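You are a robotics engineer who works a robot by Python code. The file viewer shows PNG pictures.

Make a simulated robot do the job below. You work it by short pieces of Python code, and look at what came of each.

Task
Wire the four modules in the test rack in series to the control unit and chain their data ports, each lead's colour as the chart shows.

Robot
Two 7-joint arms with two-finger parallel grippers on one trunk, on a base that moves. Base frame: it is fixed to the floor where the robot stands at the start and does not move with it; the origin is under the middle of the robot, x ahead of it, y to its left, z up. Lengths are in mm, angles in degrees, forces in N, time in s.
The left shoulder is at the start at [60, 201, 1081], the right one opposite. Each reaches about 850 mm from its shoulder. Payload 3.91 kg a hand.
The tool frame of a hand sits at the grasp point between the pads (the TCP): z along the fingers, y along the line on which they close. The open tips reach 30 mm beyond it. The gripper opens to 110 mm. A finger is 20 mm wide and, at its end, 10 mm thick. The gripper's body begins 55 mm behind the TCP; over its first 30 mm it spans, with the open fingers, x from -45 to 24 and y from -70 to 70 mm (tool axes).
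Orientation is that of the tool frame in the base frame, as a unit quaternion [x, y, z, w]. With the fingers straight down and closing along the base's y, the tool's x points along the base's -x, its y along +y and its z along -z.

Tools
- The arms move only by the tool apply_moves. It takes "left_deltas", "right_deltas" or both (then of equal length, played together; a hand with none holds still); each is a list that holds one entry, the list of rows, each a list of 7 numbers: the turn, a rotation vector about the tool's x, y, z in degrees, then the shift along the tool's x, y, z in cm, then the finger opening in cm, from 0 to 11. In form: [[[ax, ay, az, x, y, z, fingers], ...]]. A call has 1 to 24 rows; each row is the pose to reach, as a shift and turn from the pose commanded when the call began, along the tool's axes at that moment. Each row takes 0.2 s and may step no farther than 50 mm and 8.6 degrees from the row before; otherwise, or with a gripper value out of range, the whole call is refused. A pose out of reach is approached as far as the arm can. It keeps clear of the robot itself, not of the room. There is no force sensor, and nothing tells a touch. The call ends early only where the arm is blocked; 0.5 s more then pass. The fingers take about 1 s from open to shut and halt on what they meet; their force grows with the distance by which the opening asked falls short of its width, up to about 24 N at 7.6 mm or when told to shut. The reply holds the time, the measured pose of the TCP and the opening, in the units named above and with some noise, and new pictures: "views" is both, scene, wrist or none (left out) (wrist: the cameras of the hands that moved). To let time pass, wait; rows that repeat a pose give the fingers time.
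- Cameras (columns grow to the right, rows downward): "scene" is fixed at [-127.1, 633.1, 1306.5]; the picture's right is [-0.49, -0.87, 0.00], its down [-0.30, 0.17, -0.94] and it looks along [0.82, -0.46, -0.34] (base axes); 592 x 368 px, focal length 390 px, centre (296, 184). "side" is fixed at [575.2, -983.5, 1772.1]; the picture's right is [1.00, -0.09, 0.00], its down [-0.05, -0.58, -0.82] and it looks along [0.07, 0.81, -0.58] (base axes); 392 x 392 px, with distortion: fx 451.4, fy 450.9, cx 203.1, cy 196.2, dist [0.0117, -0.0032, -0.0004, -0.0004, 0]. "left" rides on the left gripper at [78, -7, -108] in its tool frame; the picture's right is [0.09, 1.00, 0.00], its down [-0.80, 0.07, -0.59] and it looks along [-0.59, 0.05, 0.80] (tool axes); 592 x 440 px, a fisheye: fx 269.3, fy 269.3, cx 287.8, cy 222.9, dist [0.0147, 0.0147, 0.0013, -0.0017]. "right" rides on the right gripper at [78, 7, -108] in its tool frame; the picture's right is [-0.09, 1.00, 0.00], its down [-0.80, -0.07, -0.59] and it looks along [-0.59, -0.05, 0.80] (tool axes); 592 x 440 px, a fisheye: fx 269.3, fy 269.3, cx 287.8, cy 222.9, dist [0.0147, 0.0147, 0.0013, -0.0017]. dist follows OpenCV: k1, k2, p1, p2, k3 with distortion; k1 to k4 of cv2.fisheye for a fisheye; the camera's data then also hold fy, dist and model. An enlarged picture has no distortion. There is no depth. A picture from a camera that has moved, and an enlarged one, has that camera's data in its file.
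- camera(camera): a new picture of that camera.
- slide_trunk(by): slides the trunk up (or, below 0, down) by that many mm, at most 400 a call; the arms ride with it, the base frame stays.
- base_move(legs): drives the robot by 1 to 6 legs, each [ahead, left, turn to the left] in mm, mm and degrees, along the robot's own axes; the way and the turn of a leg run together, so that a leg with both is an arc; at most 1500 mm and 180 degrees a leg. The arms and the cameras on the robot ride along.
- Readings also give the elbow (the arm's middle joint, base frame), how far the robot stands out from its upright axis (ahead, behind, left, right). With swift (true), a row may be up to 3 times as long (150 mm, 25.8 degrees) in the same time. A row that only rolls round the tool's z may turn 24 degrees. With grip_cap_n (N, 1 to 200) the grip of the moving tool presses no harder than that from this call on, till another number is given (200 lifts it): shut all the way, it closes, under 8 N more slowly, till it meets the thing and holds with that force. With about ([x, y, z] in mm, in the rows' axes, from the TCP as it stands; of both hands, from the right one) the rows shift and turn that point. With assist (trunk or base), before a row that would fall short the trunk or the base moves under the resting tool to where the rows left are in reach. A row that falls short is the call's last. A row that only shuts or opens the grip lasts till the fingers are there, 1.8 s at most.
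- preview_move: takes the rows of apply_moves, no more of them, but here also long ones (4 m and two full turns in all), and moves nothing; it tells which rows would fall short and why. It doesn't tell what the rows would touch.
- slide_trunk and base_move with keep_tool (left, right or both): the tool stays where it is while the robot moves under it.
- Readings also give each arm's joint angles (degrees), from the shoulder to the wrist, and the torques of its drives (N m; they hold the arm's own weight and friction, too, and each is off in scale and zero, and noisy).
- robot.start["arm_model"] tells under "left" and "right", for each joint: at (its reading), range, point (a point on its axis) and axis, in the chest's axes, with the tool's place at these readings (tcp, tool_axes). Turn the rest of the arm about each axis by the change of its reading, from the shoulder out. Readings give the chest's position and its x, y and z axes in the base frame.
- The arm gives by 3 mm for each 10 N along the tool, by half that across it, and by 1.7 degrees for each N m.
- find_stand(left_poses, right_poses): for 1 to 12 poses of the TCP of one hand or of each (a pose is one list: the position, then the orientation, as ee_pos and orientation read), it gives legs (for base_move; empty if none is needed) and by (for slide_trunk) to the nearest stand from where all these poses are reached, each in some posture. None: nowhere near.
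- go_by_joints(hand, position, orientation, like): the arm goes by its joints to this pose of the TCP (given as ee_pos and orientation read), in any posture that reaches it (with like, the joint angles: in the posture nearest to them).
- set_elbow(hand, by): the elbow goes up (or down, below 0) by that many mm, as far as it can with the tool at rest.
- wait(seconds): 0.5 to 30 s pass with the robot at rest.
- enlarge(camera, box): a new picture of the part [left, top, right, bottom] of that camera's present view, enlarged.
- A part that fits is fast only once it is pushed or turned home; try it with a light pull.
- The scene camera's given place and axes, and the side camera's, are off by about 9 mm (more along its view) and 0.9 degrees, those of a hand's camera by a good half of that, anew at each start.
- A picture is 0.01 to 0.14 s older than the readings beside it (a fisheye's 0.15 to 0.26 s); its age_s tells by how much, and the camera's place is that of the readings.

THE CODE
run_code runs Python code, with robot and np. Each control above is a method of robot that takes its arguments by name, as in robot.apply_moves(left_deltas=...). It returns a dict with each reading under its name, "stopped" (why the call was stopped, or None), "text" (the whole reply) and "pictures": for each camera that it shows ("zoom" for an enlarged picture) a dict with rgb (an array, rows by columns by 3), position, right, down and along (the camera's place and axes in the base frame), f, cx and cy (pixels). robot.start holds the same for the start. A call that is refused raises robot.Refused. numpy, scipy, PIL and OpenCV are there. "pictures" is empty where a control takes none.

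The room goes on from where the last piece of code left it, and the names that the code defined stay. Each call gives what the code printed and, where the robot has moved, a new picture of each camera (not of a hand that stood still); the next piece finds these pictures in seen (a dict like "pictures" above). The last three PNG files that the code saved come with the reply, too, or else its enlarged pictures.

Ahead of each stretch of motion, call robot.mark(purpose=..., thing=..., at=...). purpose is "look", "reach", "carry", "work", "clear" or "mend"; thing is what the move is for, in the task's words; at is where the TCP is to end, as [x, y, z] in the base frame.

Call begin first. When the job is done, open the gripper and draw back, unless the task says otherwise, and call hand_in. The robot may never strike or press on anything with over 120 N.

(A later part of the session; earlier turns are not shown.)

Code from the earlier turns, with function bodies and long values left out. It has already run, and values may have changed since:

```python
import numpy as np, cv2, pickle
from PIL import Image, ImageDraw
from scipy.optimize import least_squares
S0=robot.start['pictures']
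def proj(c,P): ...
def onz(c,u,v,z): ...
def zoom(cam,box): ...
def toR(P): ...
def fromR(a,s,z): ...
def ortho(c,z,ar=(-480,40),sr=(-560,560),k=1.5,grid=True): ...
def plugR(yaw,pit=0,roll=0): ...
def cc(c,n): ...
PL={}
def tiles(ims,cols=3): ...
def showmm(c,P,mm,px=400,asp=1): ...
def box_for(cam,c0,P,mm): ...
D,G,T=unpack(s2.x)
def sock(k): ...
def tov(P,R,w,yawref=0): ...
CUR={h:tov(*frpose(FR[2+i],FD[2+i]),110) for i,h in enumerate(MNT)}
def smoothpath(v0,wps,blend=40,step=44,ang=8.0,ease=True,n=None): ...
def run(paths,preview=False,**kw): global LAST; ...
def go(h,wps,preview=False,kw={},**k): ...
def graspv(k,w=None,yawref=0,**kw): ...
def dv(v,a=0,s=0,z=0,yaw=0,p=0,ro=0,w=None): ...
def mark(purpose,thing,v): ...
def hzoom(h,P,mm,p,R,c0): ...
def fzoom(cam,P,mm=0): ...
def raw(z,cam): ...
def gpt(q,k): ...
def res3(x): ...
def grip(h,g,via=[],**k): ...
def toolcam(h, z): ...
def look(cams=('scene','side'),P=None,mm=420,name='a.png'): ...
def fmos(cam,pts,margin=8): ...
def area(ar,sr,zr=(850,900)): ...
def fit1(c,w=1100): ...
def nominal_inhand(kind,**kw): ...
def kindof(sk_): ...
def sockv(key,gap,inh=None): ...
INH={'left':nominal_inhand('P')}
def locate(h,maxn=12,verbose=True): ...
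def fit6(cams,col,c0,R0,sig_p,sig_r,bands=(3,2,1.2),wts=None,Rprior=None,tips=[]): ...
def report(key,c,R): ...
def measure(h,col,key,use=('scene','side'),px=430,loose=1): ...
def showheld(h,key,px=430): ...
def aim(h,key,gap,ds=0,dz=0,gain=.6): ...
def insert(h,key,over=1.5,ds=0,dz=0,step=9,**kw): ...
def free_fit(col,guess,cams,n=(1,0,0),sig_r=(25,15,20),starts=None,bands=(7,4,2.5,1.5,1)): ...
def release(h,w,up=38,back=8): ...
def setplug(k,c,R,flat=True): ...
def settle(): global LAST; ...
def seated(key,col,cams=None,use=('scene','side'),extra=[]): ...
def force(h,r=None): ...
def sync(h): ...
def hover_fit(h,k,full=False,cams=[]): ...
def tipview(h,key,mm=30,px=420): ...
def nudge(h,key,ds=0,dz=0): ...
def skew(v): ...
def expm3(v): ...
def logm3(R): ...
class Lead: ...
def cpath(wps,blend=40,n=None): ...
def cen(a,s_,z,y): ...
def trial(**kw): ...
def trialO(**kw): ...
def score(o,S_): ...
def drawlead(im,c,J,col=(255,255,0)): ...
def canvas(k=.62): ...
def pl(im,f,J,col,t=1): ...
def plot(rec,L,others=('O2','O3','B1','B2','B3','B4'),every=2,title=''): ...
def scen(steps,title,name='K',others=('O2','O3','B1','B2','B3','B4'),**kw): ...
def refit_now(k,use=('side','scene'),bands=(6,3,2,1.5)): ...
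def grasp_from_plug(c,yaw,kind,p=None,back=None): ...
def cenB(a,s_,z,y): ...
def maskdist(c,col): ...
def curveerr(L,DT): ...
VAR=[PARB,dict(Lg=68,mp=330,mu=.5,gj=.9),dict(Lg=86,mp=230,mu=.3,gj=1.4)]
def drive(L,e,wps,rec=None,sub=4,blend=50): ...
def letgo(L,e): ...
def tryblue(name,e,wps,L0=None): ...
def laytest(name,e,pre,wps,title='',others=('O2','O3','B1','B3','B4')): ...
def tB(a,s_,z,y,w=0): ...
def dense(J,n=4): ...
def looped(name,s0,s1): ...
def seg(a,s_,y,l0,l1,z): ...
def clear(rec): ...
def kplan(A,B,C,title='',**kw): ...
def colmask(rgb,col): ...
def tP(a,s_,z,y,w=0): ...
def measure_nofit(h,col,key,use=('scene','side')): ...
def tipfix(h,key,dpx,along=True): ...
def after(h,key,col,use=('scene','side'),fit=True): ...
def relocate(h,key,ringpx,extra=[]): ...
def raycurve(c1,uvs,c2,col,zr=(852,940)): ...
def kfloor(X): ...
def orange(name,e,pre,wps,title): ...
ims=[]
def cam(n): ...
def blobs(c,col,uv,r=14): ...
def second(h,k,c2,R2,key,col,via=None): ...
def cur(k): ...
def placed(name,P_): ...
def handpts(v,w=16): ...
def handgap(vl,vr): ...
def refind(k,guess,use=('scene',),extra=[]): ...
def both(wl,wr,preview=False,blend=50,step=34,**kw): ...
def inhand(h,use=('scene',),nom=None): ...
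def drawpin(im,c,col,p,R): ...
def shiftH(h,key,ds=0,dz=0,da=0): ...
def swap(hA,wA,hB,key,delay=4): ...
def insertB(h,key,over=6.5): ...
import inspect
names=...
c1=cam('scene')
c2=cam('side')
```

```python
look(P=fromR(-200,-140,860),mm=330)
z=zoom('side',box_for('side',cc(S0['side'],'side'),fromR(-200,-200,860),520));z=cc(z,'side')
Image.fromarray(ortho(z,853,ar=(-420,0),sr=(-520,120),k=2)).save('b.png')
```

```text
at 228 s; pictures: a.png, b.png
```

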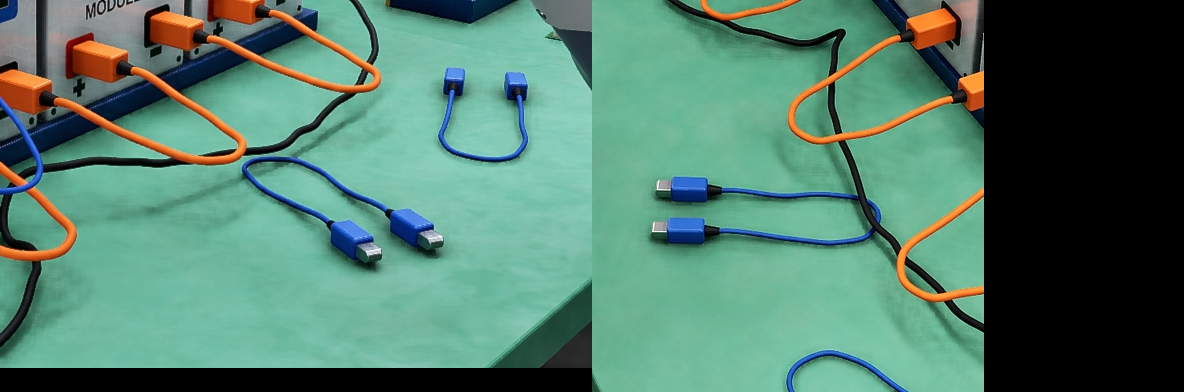

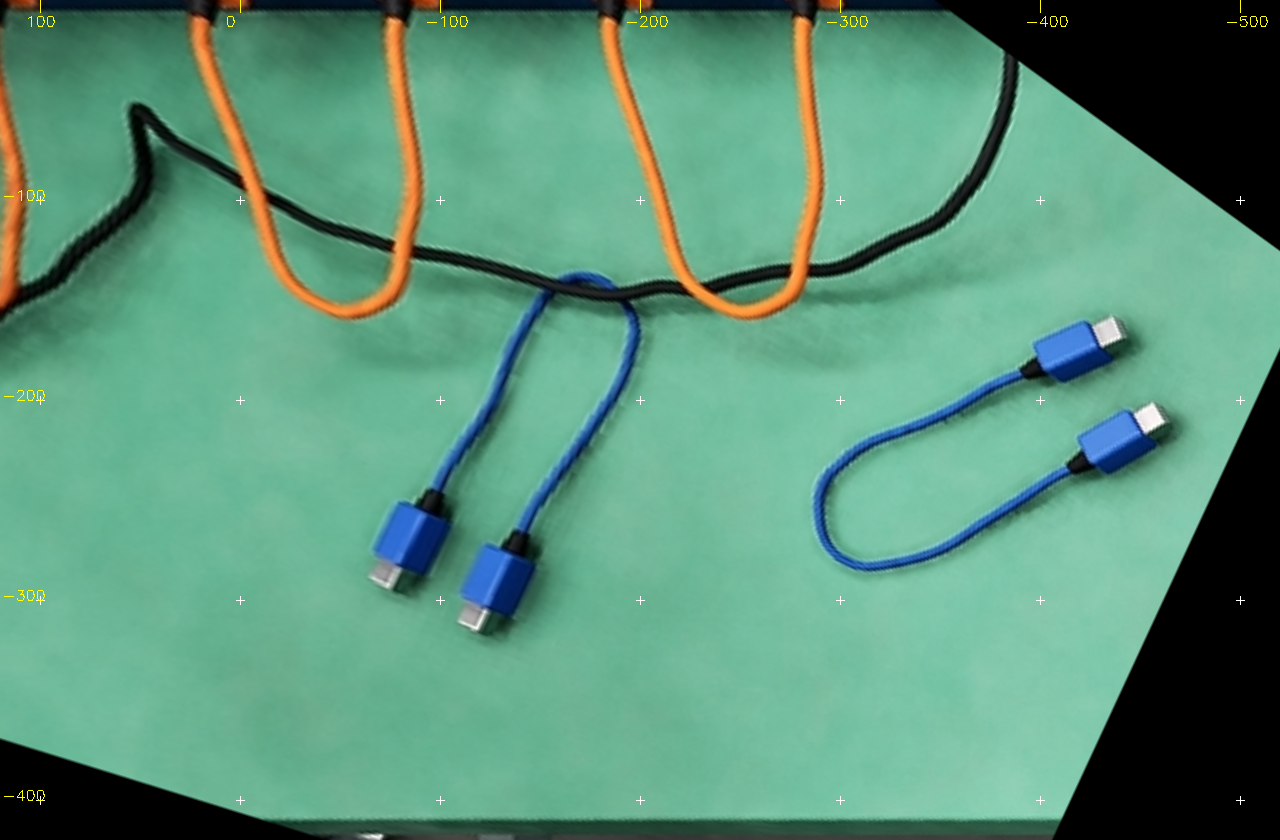

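```python
import linecache
import copy,time
t0=time.time()
LS=[placed('B3',P_) for P_ in VAR]
for L in LS:print(L.state(0).round(),L.state(1).round())
def trial(LS,e,wps,title='',show=True,others=()):
    o_=[]
    for i,L0 in enumerate(LS):
        L=copy.deepcopy(L0);rec=[];drive(L,e,wps,rec=rec);st=L.state(1-e);o_.append(st.round().astype(int).tolist())
        if i==0 and show:ims.append(plot(rec,L,others,every=2,title=title))
    print(title,o_);return o_
ims=[]
trial(LS,0,[[-305,-75,900,150],[-300,-70,1080,100],[-270,-60,1200,30],[-255,-55,1200,0],[-250,-60,1050,0],[-255,-90,935,0],[-260,-150,890,0]],'A')
trial(LS,0,[[-305,-75,900,150],[-300,-70,1080,100],[-270,-40,1200,30],[-255,-30,1200,0],[-250,-20,1050,0],[-255,-10,935,0],[-260,-130,890,0]],'B')
trial(LS,0,[[-305,-75,900,150],[-300,-70,1060,90],[-265,-40,1130,10],[-250,-60,1020,0],[-255,-90,935,0],[-260,-150,890,0]],'C')
trial(LS,0,[[-305,-75,900,150],[-300,-70,1000,90],[-265,-100,1050,10],[-250,-130,980,0],[-260,-200,890,0]],'D')
Image.fromarray(tiles(ims,2)).save('a.png');print(time.time()-t0)
```

```text
[-271.  -92.  858.  151.   -0.   -0.] [-292. -135.  858.  154.   -0.   -0.]
[-271.  -92.  858.  152.   -0.   -0.] [-292. -135.  858.  154.   -0.   -0.]
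[-271.  -92.  858.  151.   -1.   -0.] [-292. -135.  858.  154.   -1.   -0.]
A [[-324, -58, 858, 56, 0, 0], [-326, -63, 858, 45, 0, 0], [-317, -27, 858, 53, 0, 0]]
B [[-291, -8, 858, 33, 0, 0], [-323, -14, 858, -4, 1, -88], [-287, 4, 858, 39, 0, 0]]
C [[-351, -162, 858, -123, 0, 0], [-330, -98, 858, -93, 0, -89], [-374, -182, 858, -127, 0, 0]]
D [[-353, -111, 859, 88, 0, -18], [-311, -126, 858, 25, 0, 0], [-390, -92, 858, 87, -1, -2]]
27.16429376602173
at 228 s; pictures: a.png
```

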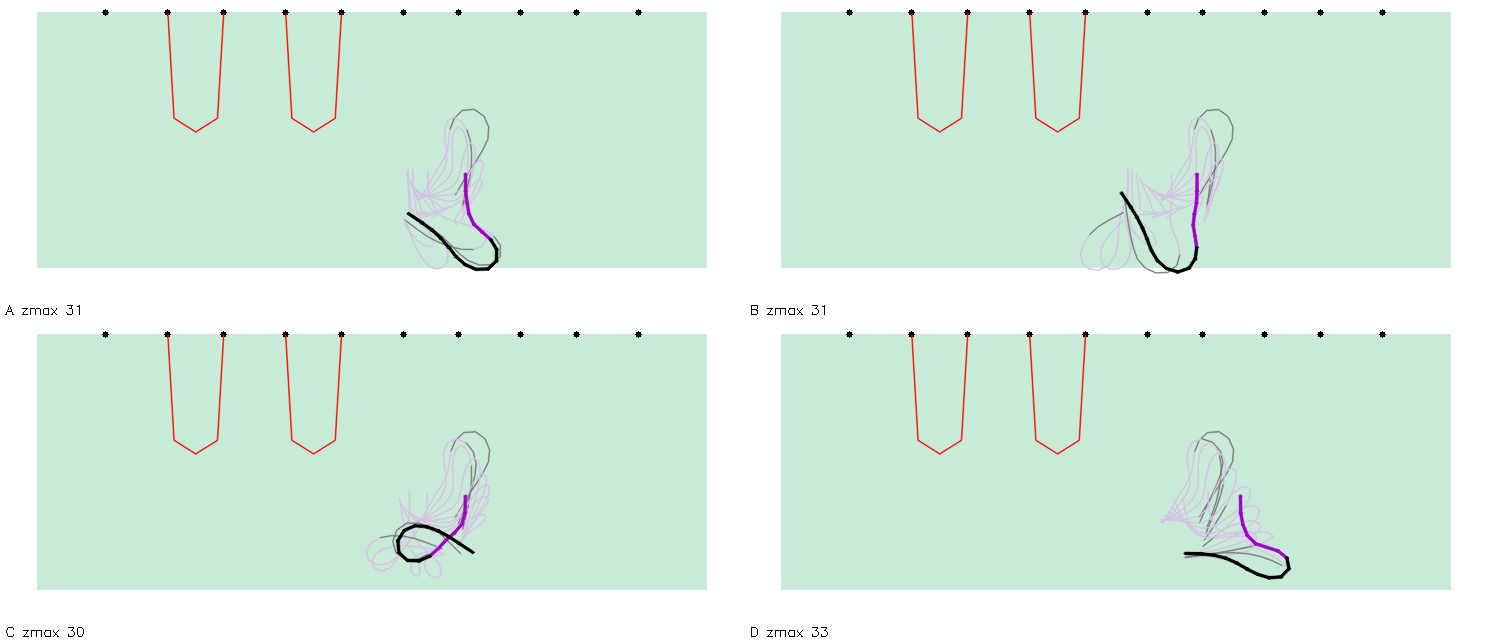

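```python
t0=time.time()
L4=[placed('B4',P_) for P_ in VAR];ims=[]
trial(L4,0,[[-178,-420,950,-66],[-215,-468,1215,-66],[-215,-468,1195,-66],[-205,-450,1050,-66],[-192,-425,925,-66],[-178,-420,858.6,-66]],'B4 real: -223,-442,-60')
# hang state for B3
LH=[]
for L0 in LS:
    L=copy.deepcopy(L0);drive(L,0,[[-305,-75,900,150],[-300,-60,1080,110],[-260,-20,1200,30],[-225,0,1200,0]]);LH.append(L);print('hang',L.state(1).round(),L.geo(L.x0,L.R)[0][:,2].min().round())
trial(LH,0,[[-235,-20,1050,0],[-255,-50,925,0],[-260,-60,880,0]],'E')
trial(LH,0,[[-235,-20,1050,0],[-260,-55,925,0],[-275,-150,890,10]],'F')
trial(LH,0,[[-240,-30,1050,0],[-270,-80,925,0],[-285,-160,890,15]],'G')
trial(LH,0,[[-245,-10,1050,0],[-285,-40,925,0],[-295,-150,890,15]],'H')
trial(LH,0,[[-245,-40,1050,-15],[-285,-110,925,-10],[-295,-170,890,15]],'I')
Image.fromarray(tiles(ims,2)).save('a.png');print(time.time()-t0)
```

```text
B4 real: -223,-442,-60 [[-246, -406, 858, -104, 0, 0], [-233, -398, 858, -94, 0, 0], [-264, -419, 858, -99, -1, 0]]
hang [-290.   10.  905. -143.   90.   46.] 905.0
hang [-282.    5.  896.  -96.   88.   90.] 896.0
hang [-298.   18.  916.   80.   86.  -82.] 916.0
E [[-295, -6, 858, 38, 0, 0], [-295, -16, 858, 40, 0, 0], [-294, 16, 858, 35, 0, 0]]
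F [[-295, -6, 858, 45, 0, 0], [-294, -18, 858, 47, 0, 0], [-298, 12, 858, 49, 0, 0]]
G [[-299, -10, 858, 50, 0, 0], [-293, -20, 858, 52, 0, 0], [-305, -3, 858, 49, 0, 0]]
H [[-303, -5, 858, 40, 0, 0], [-300, -14, 858, 26, 0, 0], [-305, 8, 858, 46, 0, 0]]
I [[-299, -11, 858, 44, 0, 0], [-296, -18, 858, 46, 0, 0], [-308, -6, 858, 49, 0, 0]]
24.433345317840576
at 228 s; pictures: a.png
```

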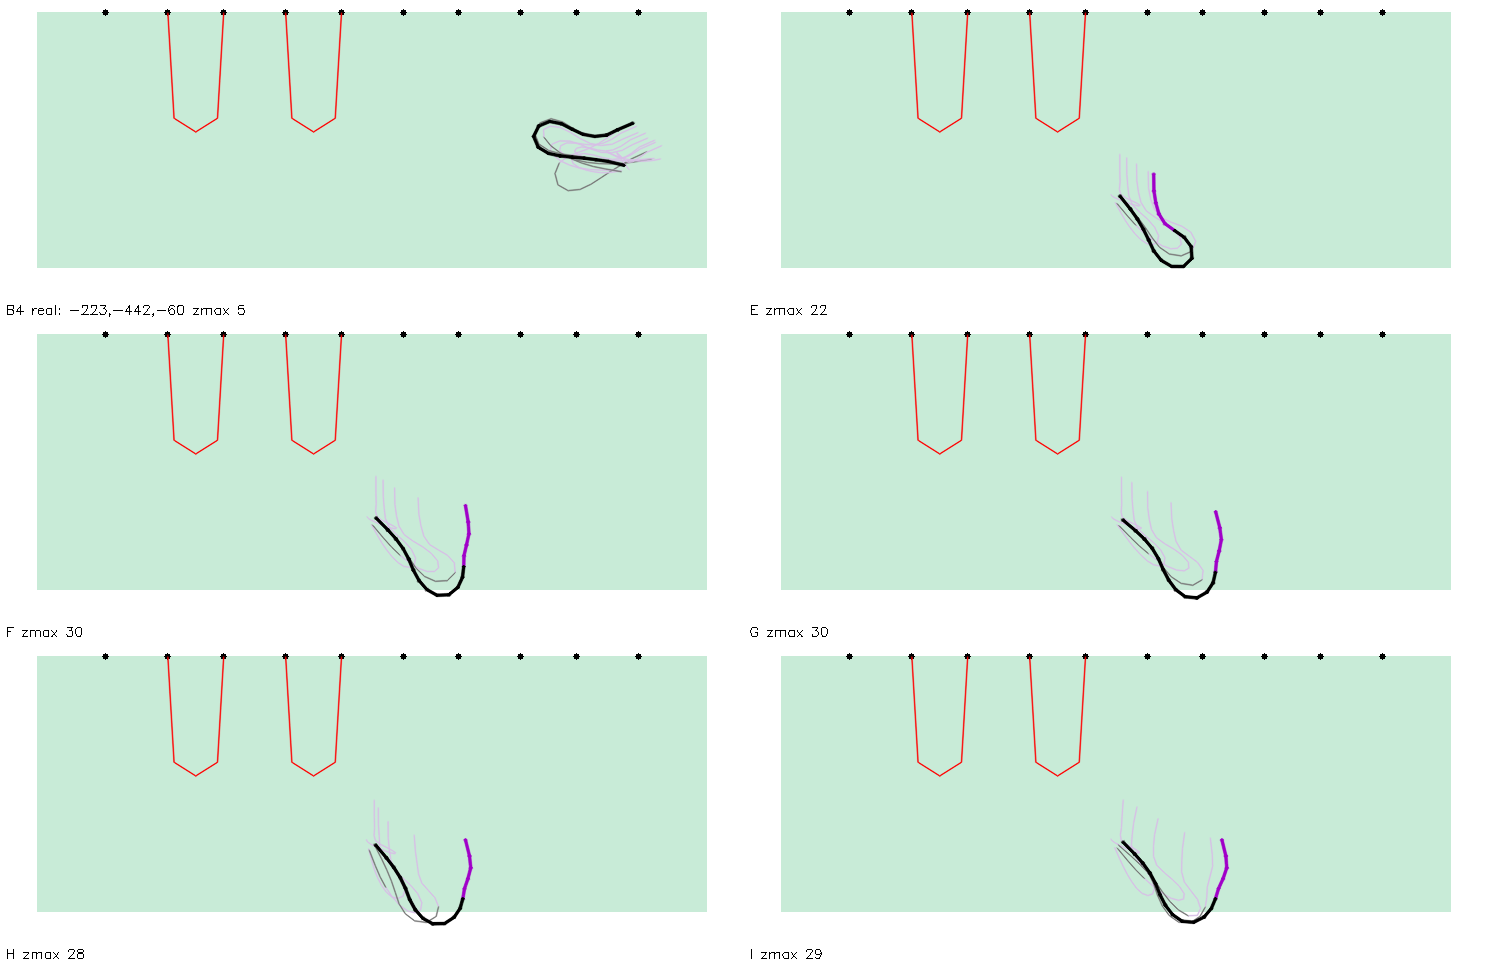

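```python
refit_now('B3a');refit_now('B3b')
g=graspv('B3a',yawref=150);print(g)
pre,o,u=release('right',30,up=32,back=10)
wps_=[u,[-150,15,1075,35,18,0,32],dv(g,z=125,s=20,a=10,yaw=-25),dv(g,z=30)]
pa=np.vstack([pre,smoothpath(o,wps_,blend=[25,80,45])])
run({'right':pa},preview=True)
print('gap',min(handgap(CUR['left'],v) for v in pa))
carry=[tB(-303,-76,900,150),tB(-305,-60,1080,105),tB(-265,-20,1205,30),tB(-225,0,1200,-8),tB(-237,-20,1050,-8),tB(-262,-55,925,-3),tB(-275,-155,890,10)]
pb=smoothpath(dv(g,w=0),carry,blend=50,step=28);print(len(pb))
run({'right':np.vstack([pa[::3],[g],pb[::3]])},preview=True)
print('gap',min(handgap(CUR['left'],v) for v in pb))
```

```text
B3a [-270.99  -92.67  858.3 ] 150.5 moved [-0.11 -0.79] 0.36 [196, 291]
B3b [-291.75 -134.86  858.3 ] 153.6 moved [-0.03 -0.26] 0.34 [203, 151]
[-262.    -97.76  883.92  150.5    18.      0.     32.  ]
23 rows: every row is in reach
gap 174
37
22 rows: every row is in reach
gap 203
at 228 s; pictures: scene, side, 1003_zoom.png, 1004_zoom.png, 1005_zoom.png
```

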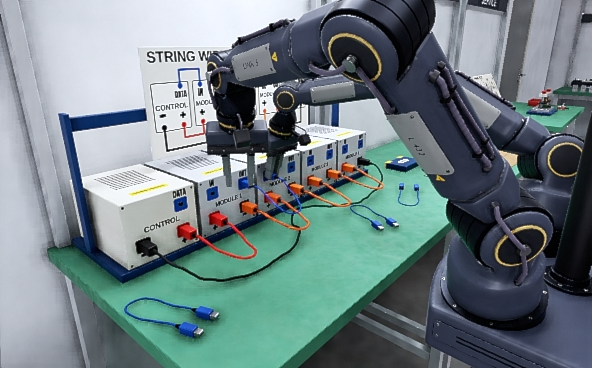

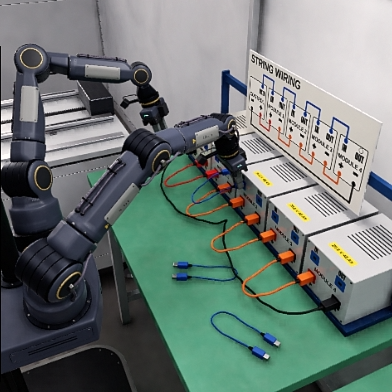

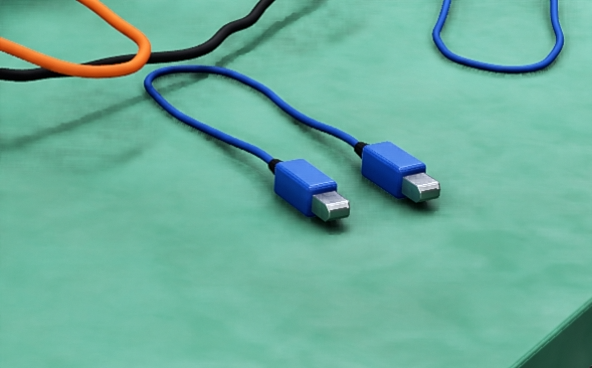

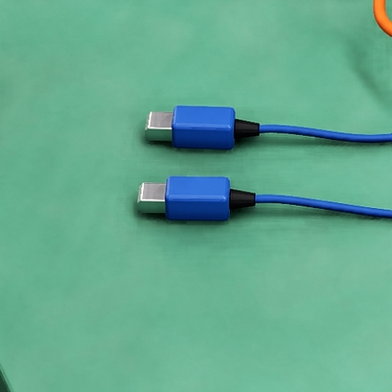

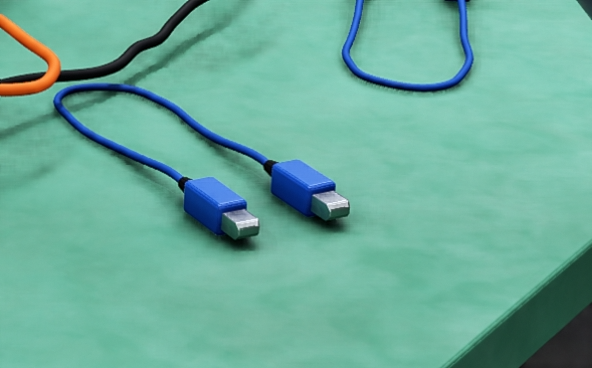

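```python
ims=[]
for k,cn in(('B3a','scene'),('B3b','scene'),('B1a','scene'),('B1b','scene'),('B4a','side'),('B4b','side')):
    P=PL[k][:3]+plugR(PL[k][3])[:,0]*14;z=fzoom(cn,P);ims.append(showmm(z,P,44,400)['rgb'][:396,:396])
for key,cn in(('1I','scene'),('4I','side')):
    z=fzoom(cn,sock(key));ims.append(showmm(z,sock(key),44,400)['rgb'][:396,:396])
Image.fromarray(tiles(ims,4)).save('a.png')
```

```text
at 228 s; pictures: a.png
```

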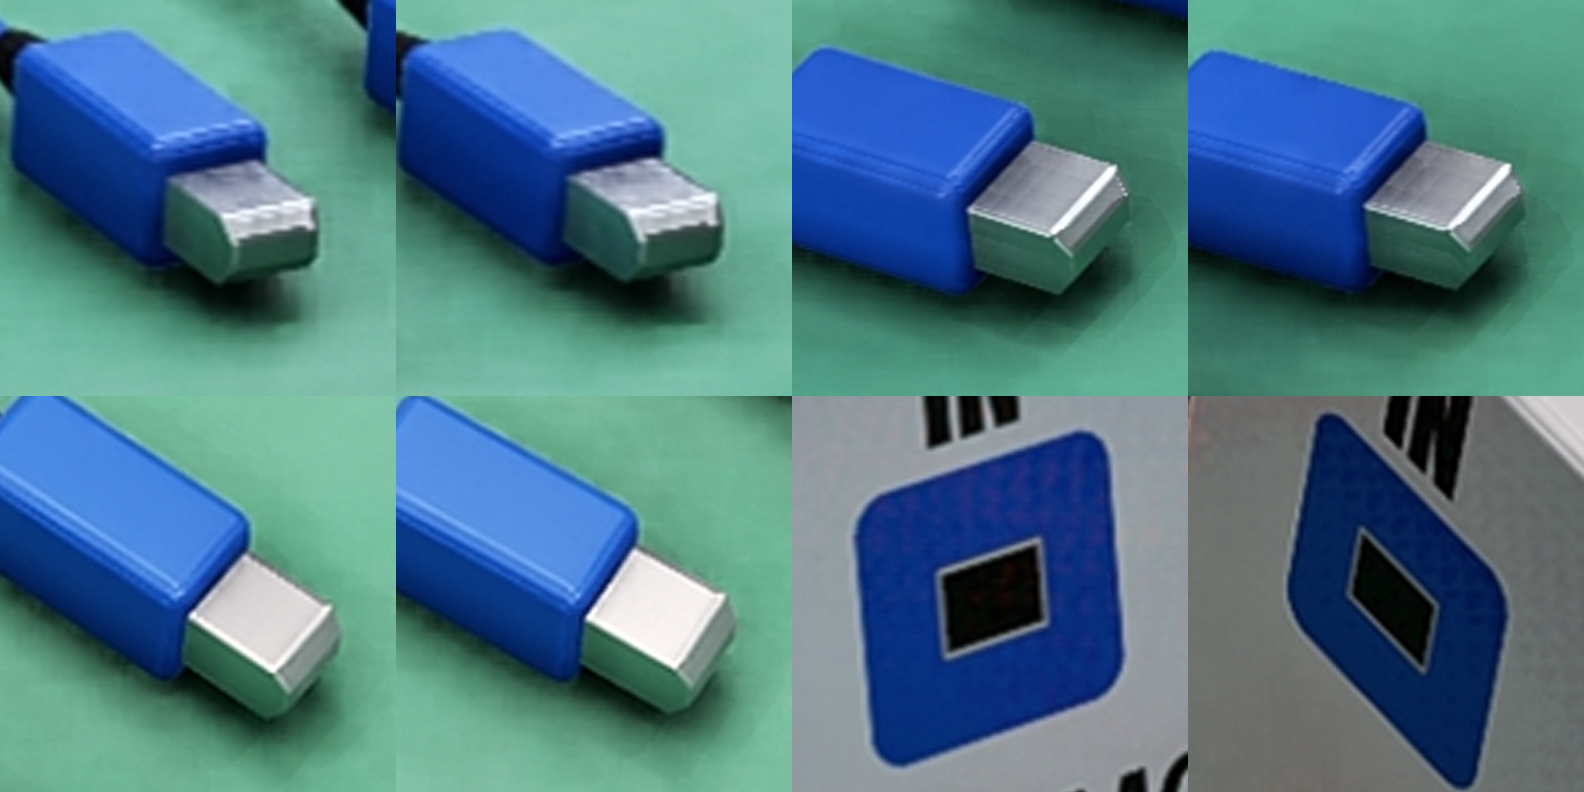

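```python
mark('clear','blue lead',u)
k1=len(pre)+2
r=run({'right':pa[:k1]},views='none') if False else None
mark('reach','blue lead',g)
r=run({'right':pa},views='none');settle()
x=hover_fit('right','B3a')
```

```text
right read [-262.38  -97.13  914.9   150.46   17.9     0.01   32.1 ] diff [-0.38  0.63  0.98 -0.04 -0.1   0.01] q [   9   46   28   99  -31   61 -113] elbow [-384. -321. 1284.]
["right joints allow a turn about the tool's z of: [360.0, -80.0]"]
sync [-0.19  0.28  0.9  -0.05 -0.04 -0.  ]
B3a shift [-0.39  0.82  0.  ] 1.69 0.04690089125129957 [152]
at 234 s; pictures: scene, right, side, a.png
```

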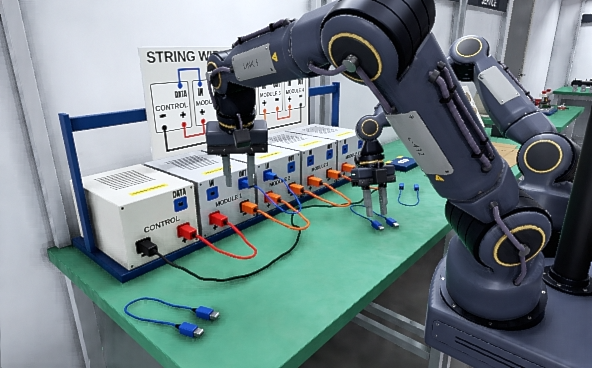

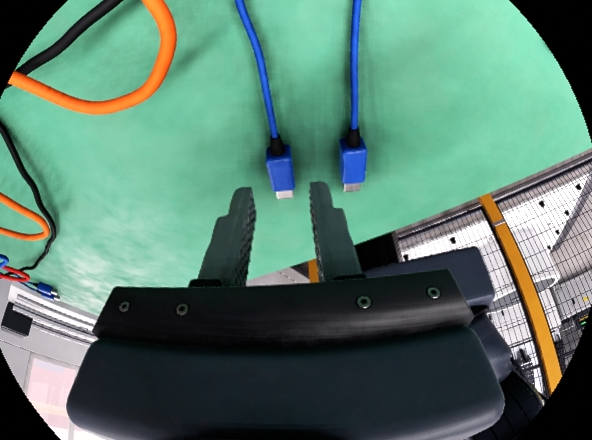

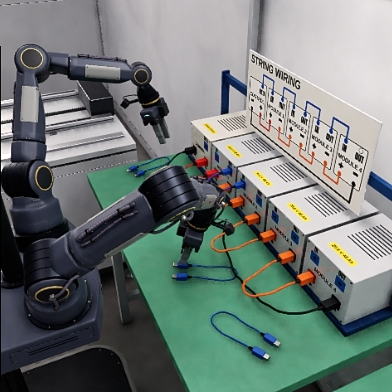

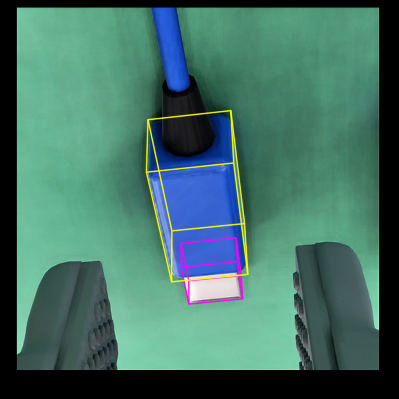

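```python
PL['B3a']=x;g=graspv('B3a',yawref=150)
up_=[[-303,-76,900,150],[-305,-60,1080,112],[-275,-25,1205,45],[-228,0,1200,-8]]
dn_=[[-239,-20,1050,-8],[-262,-55,925,-3],[-275,-155,890,10]]
for L0 in LS:
    L=copy.deepcopy(L0);rec=[];drive(L,0,up_,rec=rec);print([tuple(J[-1].round().astype(int).tolist()) for J in rec[::2]])
    drive(L,0,dn_);print('->',L.state(1).round())
```

```text
[(-294, -134, 858), (-310, -147, 858), (-318, -146, 862), (-324, -146, 870), (-331, -144, 875), (-339, -141, 877), (-325, -83, 890), (-327, -59, 908), (-321, -35, 908), (-310, -10, 906), (-294, 16, 905)]
-> [-298.    3.  858.   47.   -0.   -0.]
[(-293, -131, 858), (-296, -132, 858), (-300, -127, 860), (-306, -130, 866), (-311, -126, 872), (-323, -120, 877), (-317, -85, 882), (-317, -58, 900), (-312, -36, 899), (-301, -13, 898), (-286, 10, 896)]
-> [-296.   -8.  858.   46.   -0.    0.]
[(-295, -134, 858), (-324, -145, 860), (-334, -145, 865), (-342, -144, 873), (-347, -142, 876), (-343, -124, 879), (-335, -84, 901), (-338, -59, 920), (-332, -32, 919), (-319, -3, 918), (-301, 25, 916)]
-> [-300.   16.  858.   52.   -0.   -0.]
at 234 s; pictures: none, as the robot has not moved
```

```python
r=run({'right':grip('right',g,step=20)},views='none');assert 12<r['right_width']<18
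mark('carry','blue lead',tB(*dn_[-1]))
r=go('right',[tB(*w) for w in up_],blend=50,step=30,kw=dict(views='none'));settle()
look(P=fromR(-280,0,1020),mm=480)
```

```text
right read [-262.78  -95.6   883.8   152.28   17.89   -0.28   15.1 ] diff [-0.53  1.08 -0.12  0.09 -0.11 -0.28] q [   9   50   27   99  -33   58 -114] elbow [-366. -317. 1267.]
["right joints allow a turn about the tool's z of: [360.0, -80.0]"]
right read [-239.2     2.75 1225.6    -7.96   18.49   -0.2    15.1 ] diff [-1.3   1.36  0.    0.04  0.49 -0.2 ] q [-34  26  16  76 -36  85  59] elbow [-501. -228. 1396.]
["right joints allow a turn about the tool's z of: [120.0, -240.0]"]
at 244 s; pictures: scene, right, side, a.png
```

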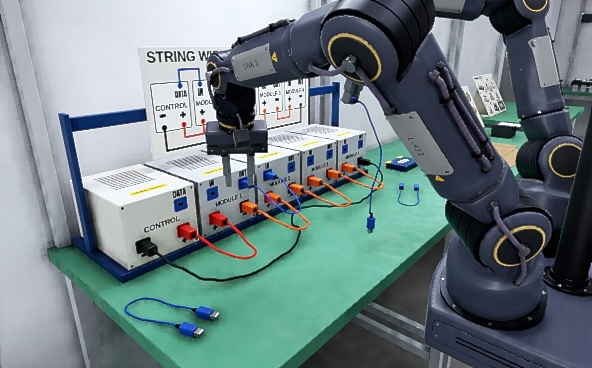

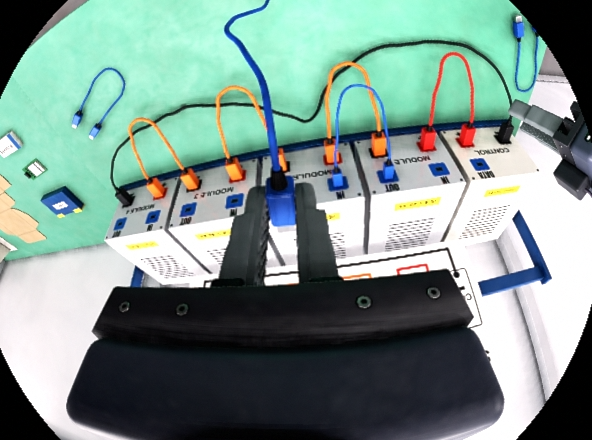

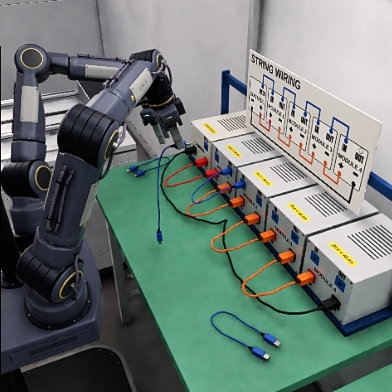

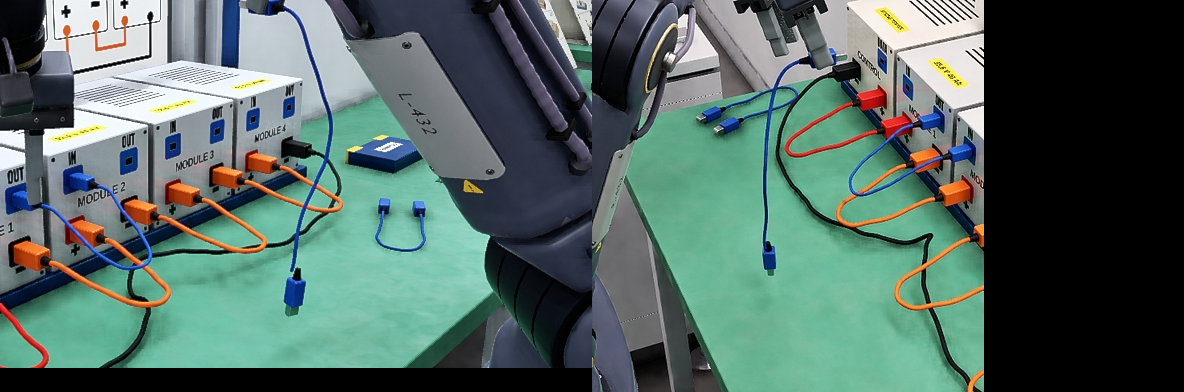

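```python
def tri(obs):
    f=lambda P:np.concatenate([proj(c,P[None])[0]-np.array(uv) for c,uv in obs]);s=least_squares(f,fromR(-280,0,900));return toR(s.x),s.fun
c1,c2=cam('scene'),cam('side')
print(tri([(c1,blobs(c1,'B',(371,224),7)),(c2,blobs(c2,'B',(159,237),6))]))
P=fromR(-290,20,905)
Image.fromarray(tiles([showmm(fzoom(n,P),P,120,500)['rgb'][:496,:496] for n in('scene','side')],2)).save('a.png')
```

```text
(array([-302.18,   19.05,  911.51]), array([ 0.17,  0.15,  0.19, -0.21]))
at 245 s; pictures: a.png
```

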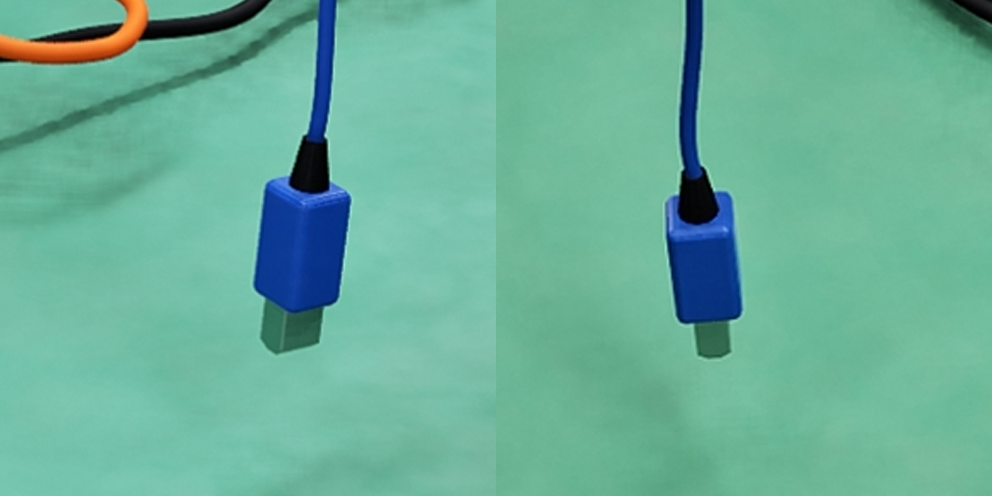

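```python
p,R,c0=sync('right');CUR['right']=tov(p,R,0)
dn_=[[-236,-20,1050,-8],[-258,-55,925,-3],[-275,-155,890,12]]
mark('carry','blue lead',tB(*dn_[-1]))
r=go('right',[tB(*w) for w in dn_],blend=50,step=28,kw=dict(views='none'));settle()
look(P=fromR(-300,-50,860),mm=330)
```

```text
sync [-0.27  0.59  0.15  0.09  0.32 -0.05]
right read [-286.21 -155.61  915.9    11.73   17.96    0.06   15.1 ] diff [-1.43  1.47  0.3  -0.27 -0.04  0.06] q [ -9  26   0 130 -67  20  57] elbow [-475. -285. 1374.]
["right joints allow a turn about the tool's z of: [250.0, -240.0]"]
at 249 s; pictures: scene, right, side, a.png
```

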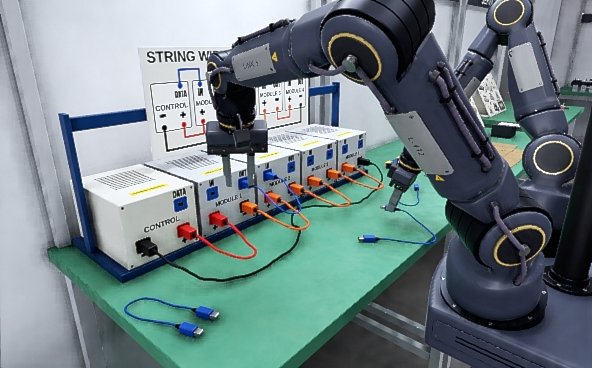

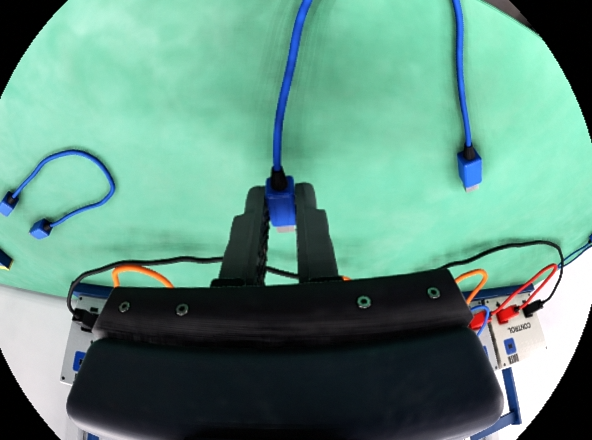

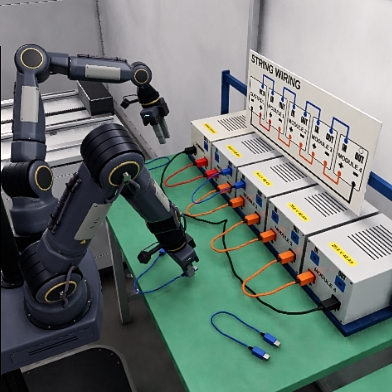

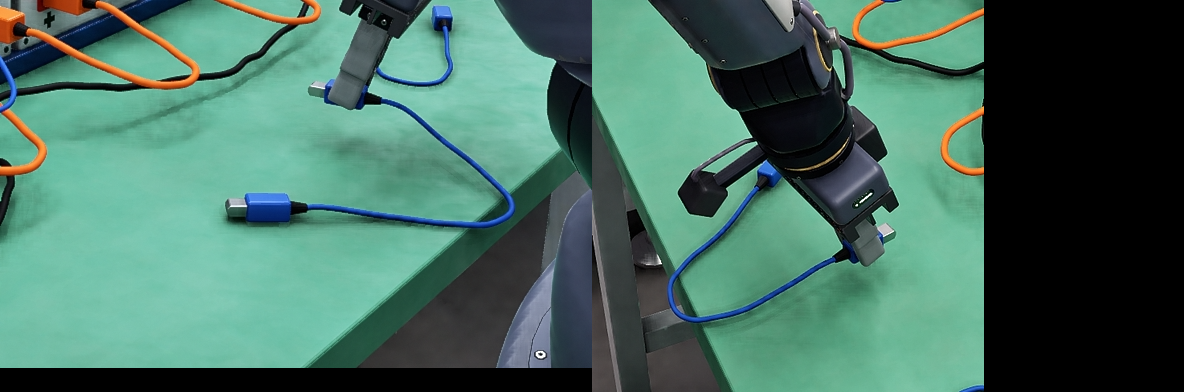

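```python
s1=cam('scene');P=toR(onz(s1,*blobs(s1,'B',(369,239),8),858.3));print(P)
p,R,c0=sync('right');CUR['right']=tov(p,R,0)
zr=hzoom('right',fromR(P[0],P[1],858),90,p,R,c0)
c2,R2=refind('B3b',[P[0],P[1],35],extra=[zr]);setplug('B3b',c2,R2);print(cur('B3b'))
for dy in(0,-6,-12):
    v=np.array(tB(*cur('B3b')[:3],cur('B3b')[3]+dy));print(dy,handgap(v,CUR['right']),handgap(v,dv(CUR['right'],yaw=10,ro=12)),handgap(v,dv(CUR['right'],yaw=10,s=-10)),handgap(v,dv(CUR['right'],ro=10)))
imr=inhand('right');Image.fromarray(imr).save('a.png')
```

```text
[-297.12  -11.75  858.3 ]
sync [-0.95  1.31  0.12 -0.21 -0.02  0.06]
plug at [-298.55   -8.93  858.94] yaw,nose-down,roll [41.18 -0.3  -0.22] [(209, 0.03), (165, 0.14)]
[-298.55   -8.93  858.3    41.18]
0 4 12 7 11
-6 4 18 13 11
-12 7 22 20 15
right in hand [-1.23 -0.09  0.26  0.15  0.19 -0.1 ] [(156, 0.22)]
at 249 s; pictures: a.png
```

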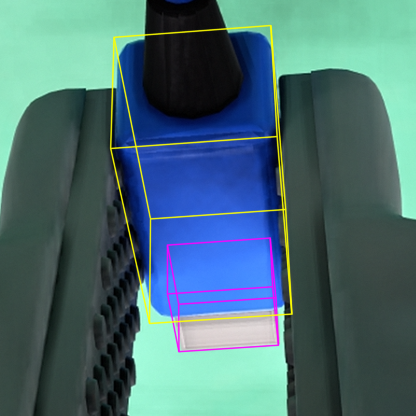

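```python
vl=np.array(tB(*cur('B3b')[:3],cur('B3b')[3]-10));res=[]
for da in(-20,0,20,40):
  for ds in(0,-15,-30):
    for dz in(0,25):
      for dy in(0,10,20):
        for ro in(0,12,20):
            v=dv(CUR['right'],a=da,s=ds,z=dz,yaw=dy,ro=ro);res.append((handgap(vl,v),da,ds,dz,dy,ro))
res=np.array(res);cost=np.abs(res[:,1])*.5+np.abs(res[:,2])*1+res[:,3]*.7+res[:,4]*.7+res[:,5]*.5
ok=res[:,0]>=33;print(res[ok][np.argsort(cost[ok])][:14])
LM=[]
for L0 in LS:
    L=copy.deepcopy(L0);drive(L,0,up_);drive(L,0,dn_);LM.append(L);print(L.state(1).round())
```

```text
[[ 38   0 -15   0   0  20]
 [ 35  20   0   0  10  20]
 [ 34   0 -15   0  10  12]
 [ 37  40   0   0   0  20]
 [ 34  20 -15   0   0  12]
 [ 43   0 -15   0  10  20]
 [ 34  40   0   0  10  12]
 [ 40  20   0   0  20  20]
 [ 35   0   0  25  10  20]
 [ 35   0 -15   0  20  12]
 [ 42  20 -15   0   0  20]
 [ 36 -20 -15   0   0  20]
 [ 45   0 -30   0   0  12]
 [ 42  40   0   0  10  20]]
[-297.    3.  858.   47.   -0.   -0.]
[-298.   -7.  858.   50.   -0.    0.]
[-299.   17.  858.   52.   -0.   -0.]
at 249 s; pictures: none, as the robot has not moved
```

```python
yw=cur('B3b')[3]-8;g=tov(*grasp_from_plug(PL['B3b'][:3],yw+G[3],'B'),36)
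p,R,c0=sync('left');CUR['left']=tov(p,R,32)
vr=dv(CUR['right'],a=10,s=-15,yaw=10,ro=16);print(g,handgap(g,vr))
pl_=smoothpath(CUR['left'],[dv(g,z=110,s=60,a=15,yaw=-15),dv(g,z=28)],blend=[50],step=38)
pr_=smoothpath(CUR['right'],[vr],n=6)
prr=np.vstack([pr_]+[pr_[-1:]]*(len(pl_)-len(pr_)));print([handgap(a,b) for a,b in zip(pl_,prr)])
run({'left':np.vstack([pl_,[g]]),'right':pr_},preview=True);
```

```text
sync [-0.04 -0.99  1.3  -0.05 -0.03  0.07]
[-307.2   -14.58  883.92   33.18   18.      0.     36.  ] 39
[360, 330, 302, 272, 238, 201, 163, 126, 92, 66, 49, 42]
13 rows: every row is in reach
at 249 s; pictures: scene, side
```

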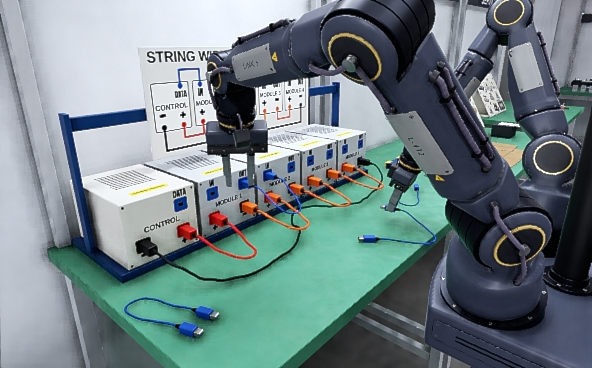

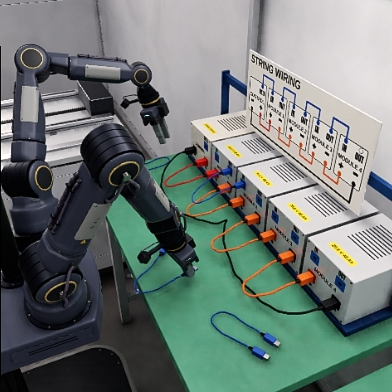

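```python
mark('reach','blue lead',g)
r=run({'left':pl_,'right':pr_},views='none');settle()
x=hover_fit('left','B3b')
```

```text
left read [-307.84  -13.24  913.6    32.92   18.01    0.31   35.4 ] diff [-0.65  1.34  1.68 -0.27  0.01  0.31] q [-22  50  26 113 -68  58 130] elbow [-385.  182. 1319.]
right read [-277.68 -172.31  915.1    21.92   18.14   16.24   15.1 ] diff [-1.95 -1.53 -0.62  0.12  0.16  0.19] q [ 34  30  33 123 -35  24   4] elbow [-483. -390. 1324.]
["left joints allow a turn about the tool's z of: [300.0, -140.0]", "right joints allow a turn about the tool's z of: [260.0, -210.0]"]
sync [-0.69  0.94  1.02 -0.16  0.05  0.24]
B3b shift [-0.89 -4.62  0.  ] 3.64 0.08091867326240618 [155]
at 253 s; pictures: scene, right, left, side, a.png
```

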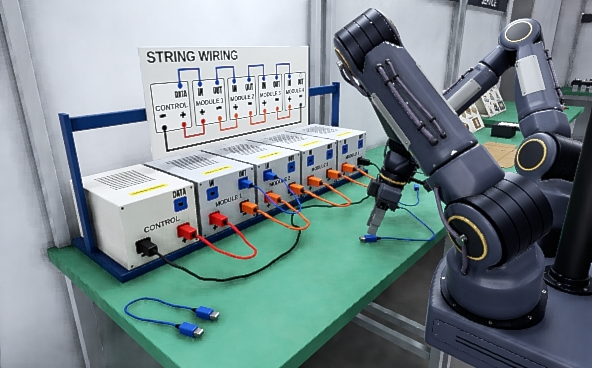

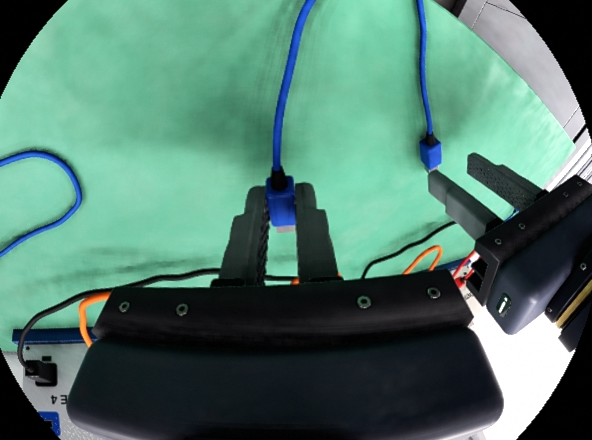

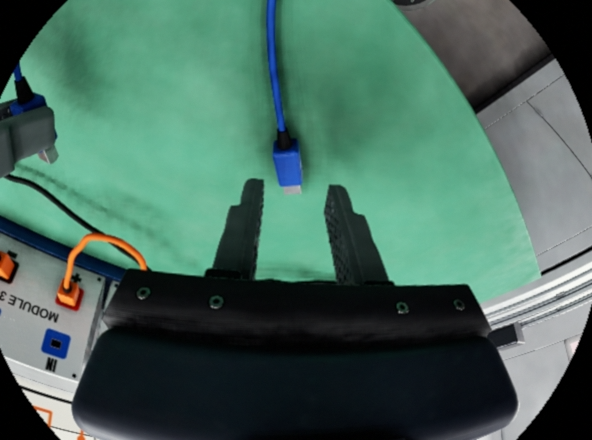

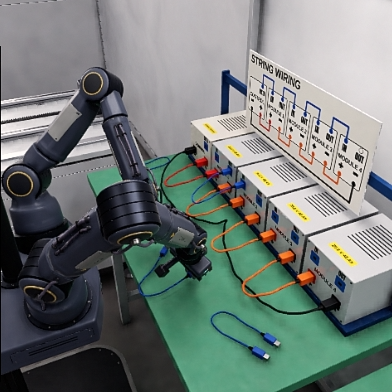

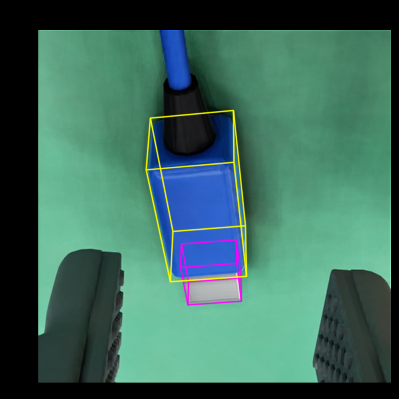

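```python
PL['B3b']=x;yw=cur('B3b')[3]-10;g=tov(*grasp_from_plug(x[:3],yw+G[3],'B'),36);print(handgap(g,CUR['right']))
r=run({'left':grip('left',g,via=[dv(g,z=18)],step=16,blend=8)},views='none');assert 12<r['left_width']<18
settle()
Image.fromarray(tiles([inhand('left'),inhand('right')],2)).save('b.png')
p,R,c0=sync('right');CUR['right']=tov(p,R,0)
v=sockv('2O',10,INH['left']);print(v);v[3:6]=[0,18,0]
wl=[dv(g,z=115,a=10,yaw=-18,w=0),tB(-165,-35,1045,0),dv(v,a=-20,z=10),v]
wr=[dv(tB(-270,-190,1005,12),ro=8),tB(-195,-212,1055,5),tB(-135,-218,1025,0),tB(-125,-218,1015,0)]
both(wl,wr,preview=True);
```

```text
34
left read [-308.23  -18.74  884.4    34.85   18.07    0.1    15.  ] diff [-0.31  0.71  0.48  0.04  0.07  0.1 ] q [-23  54  23 112 -72  56 135] elbow [-372.  164. 1302.]
["left joints allow a turn about the tool's z of: [310.0, -40.0]"]
left in hand [ 0.25 -0.2  -0.29  0.03 -0.35 -0.19] [(155, 0.1)]
right in hand [-0.82 -0.05 -0.11  0.07 -0.14 -0.1 ] [(157, 0.18)]
sync [-0.52 -0.29 -0.46  0.12  0.07  0.19]
[ -47.42  -49.8  1006.76    0.19   17.65   -0.02    0.  ]
gaps [37, 42, 46, 48, 46, 46, 48, 49, 49, 48, 47, 48, 50]
13 rows: every row is in reach
at 255 s; pictures: scene, left, side, b.png
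```

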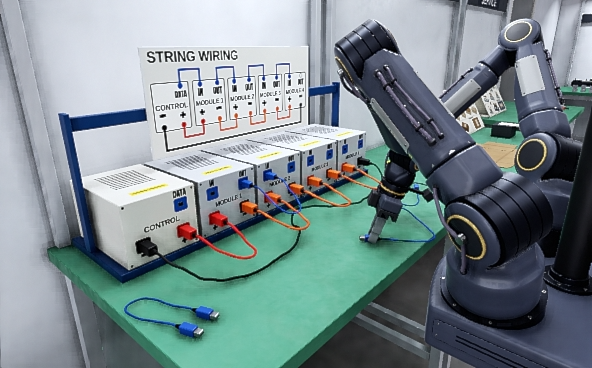

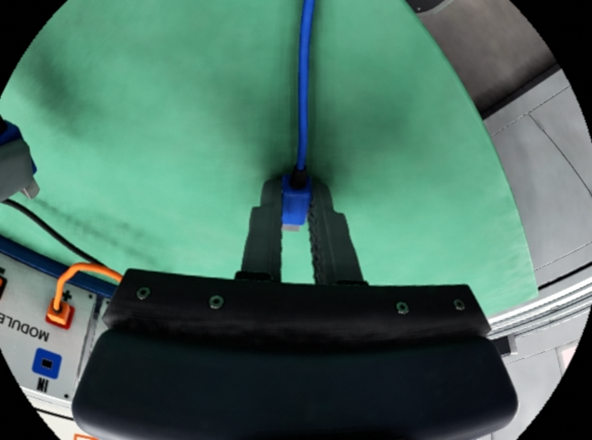

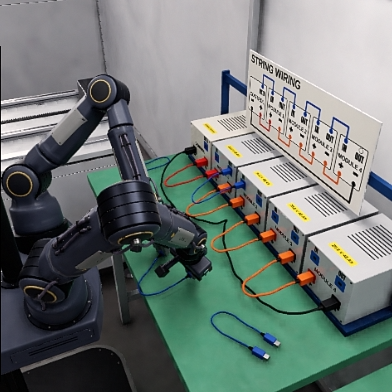

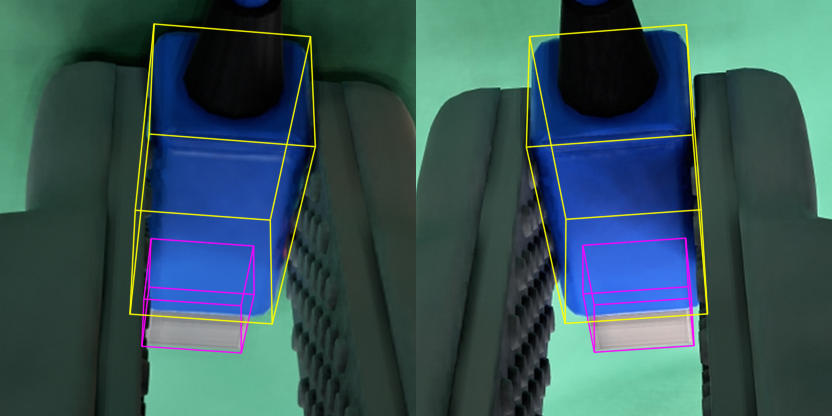

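```python
mark('carry','blue lead',v)
r=both(wl,wr,views='none');settle()
measure_nofit('left','B','2O')
```

```text
gaps [37, 42, 46, 48, 46, 46, 48, 49, 49, 48, 47, 48, 50]
left read [ -46.49  -46.91 1004.1     0.41   18.01    0.05   15.  ] diff [ 0.93  2.89 -2.66  0.41  0.01  0.05] q [-14  65  35  54 -62  71  51] elbow [-323.  182. 1238.]
right read [-136.54 -218.08 1038.9     0.31   18.04    0.18   15.1 ] diff [-1.54 -0.08 -1.7   0.31  0.04  0.18] q [ 17  30  31  92 -47  54  31] elbow [-464. -347. 1340.]
["left joints allow a turn about the tool's z of: [220.0, -130.0]", "right joints allow a turn about the tool's z of: [220.0, -210.0]"]
locate ['3I', '2BR', '3O', '3BL'] shift [ 1.39  2.26 -2.56  0.34  0.    0.07] rms 0.44
2O: tip a,s,z [-8.45  2.4  -2.34]  yaw 0.15 nose-down -0.35 roll 0.10
at 259 s; pictures: scene, right, left, side, a.png, c.png
```

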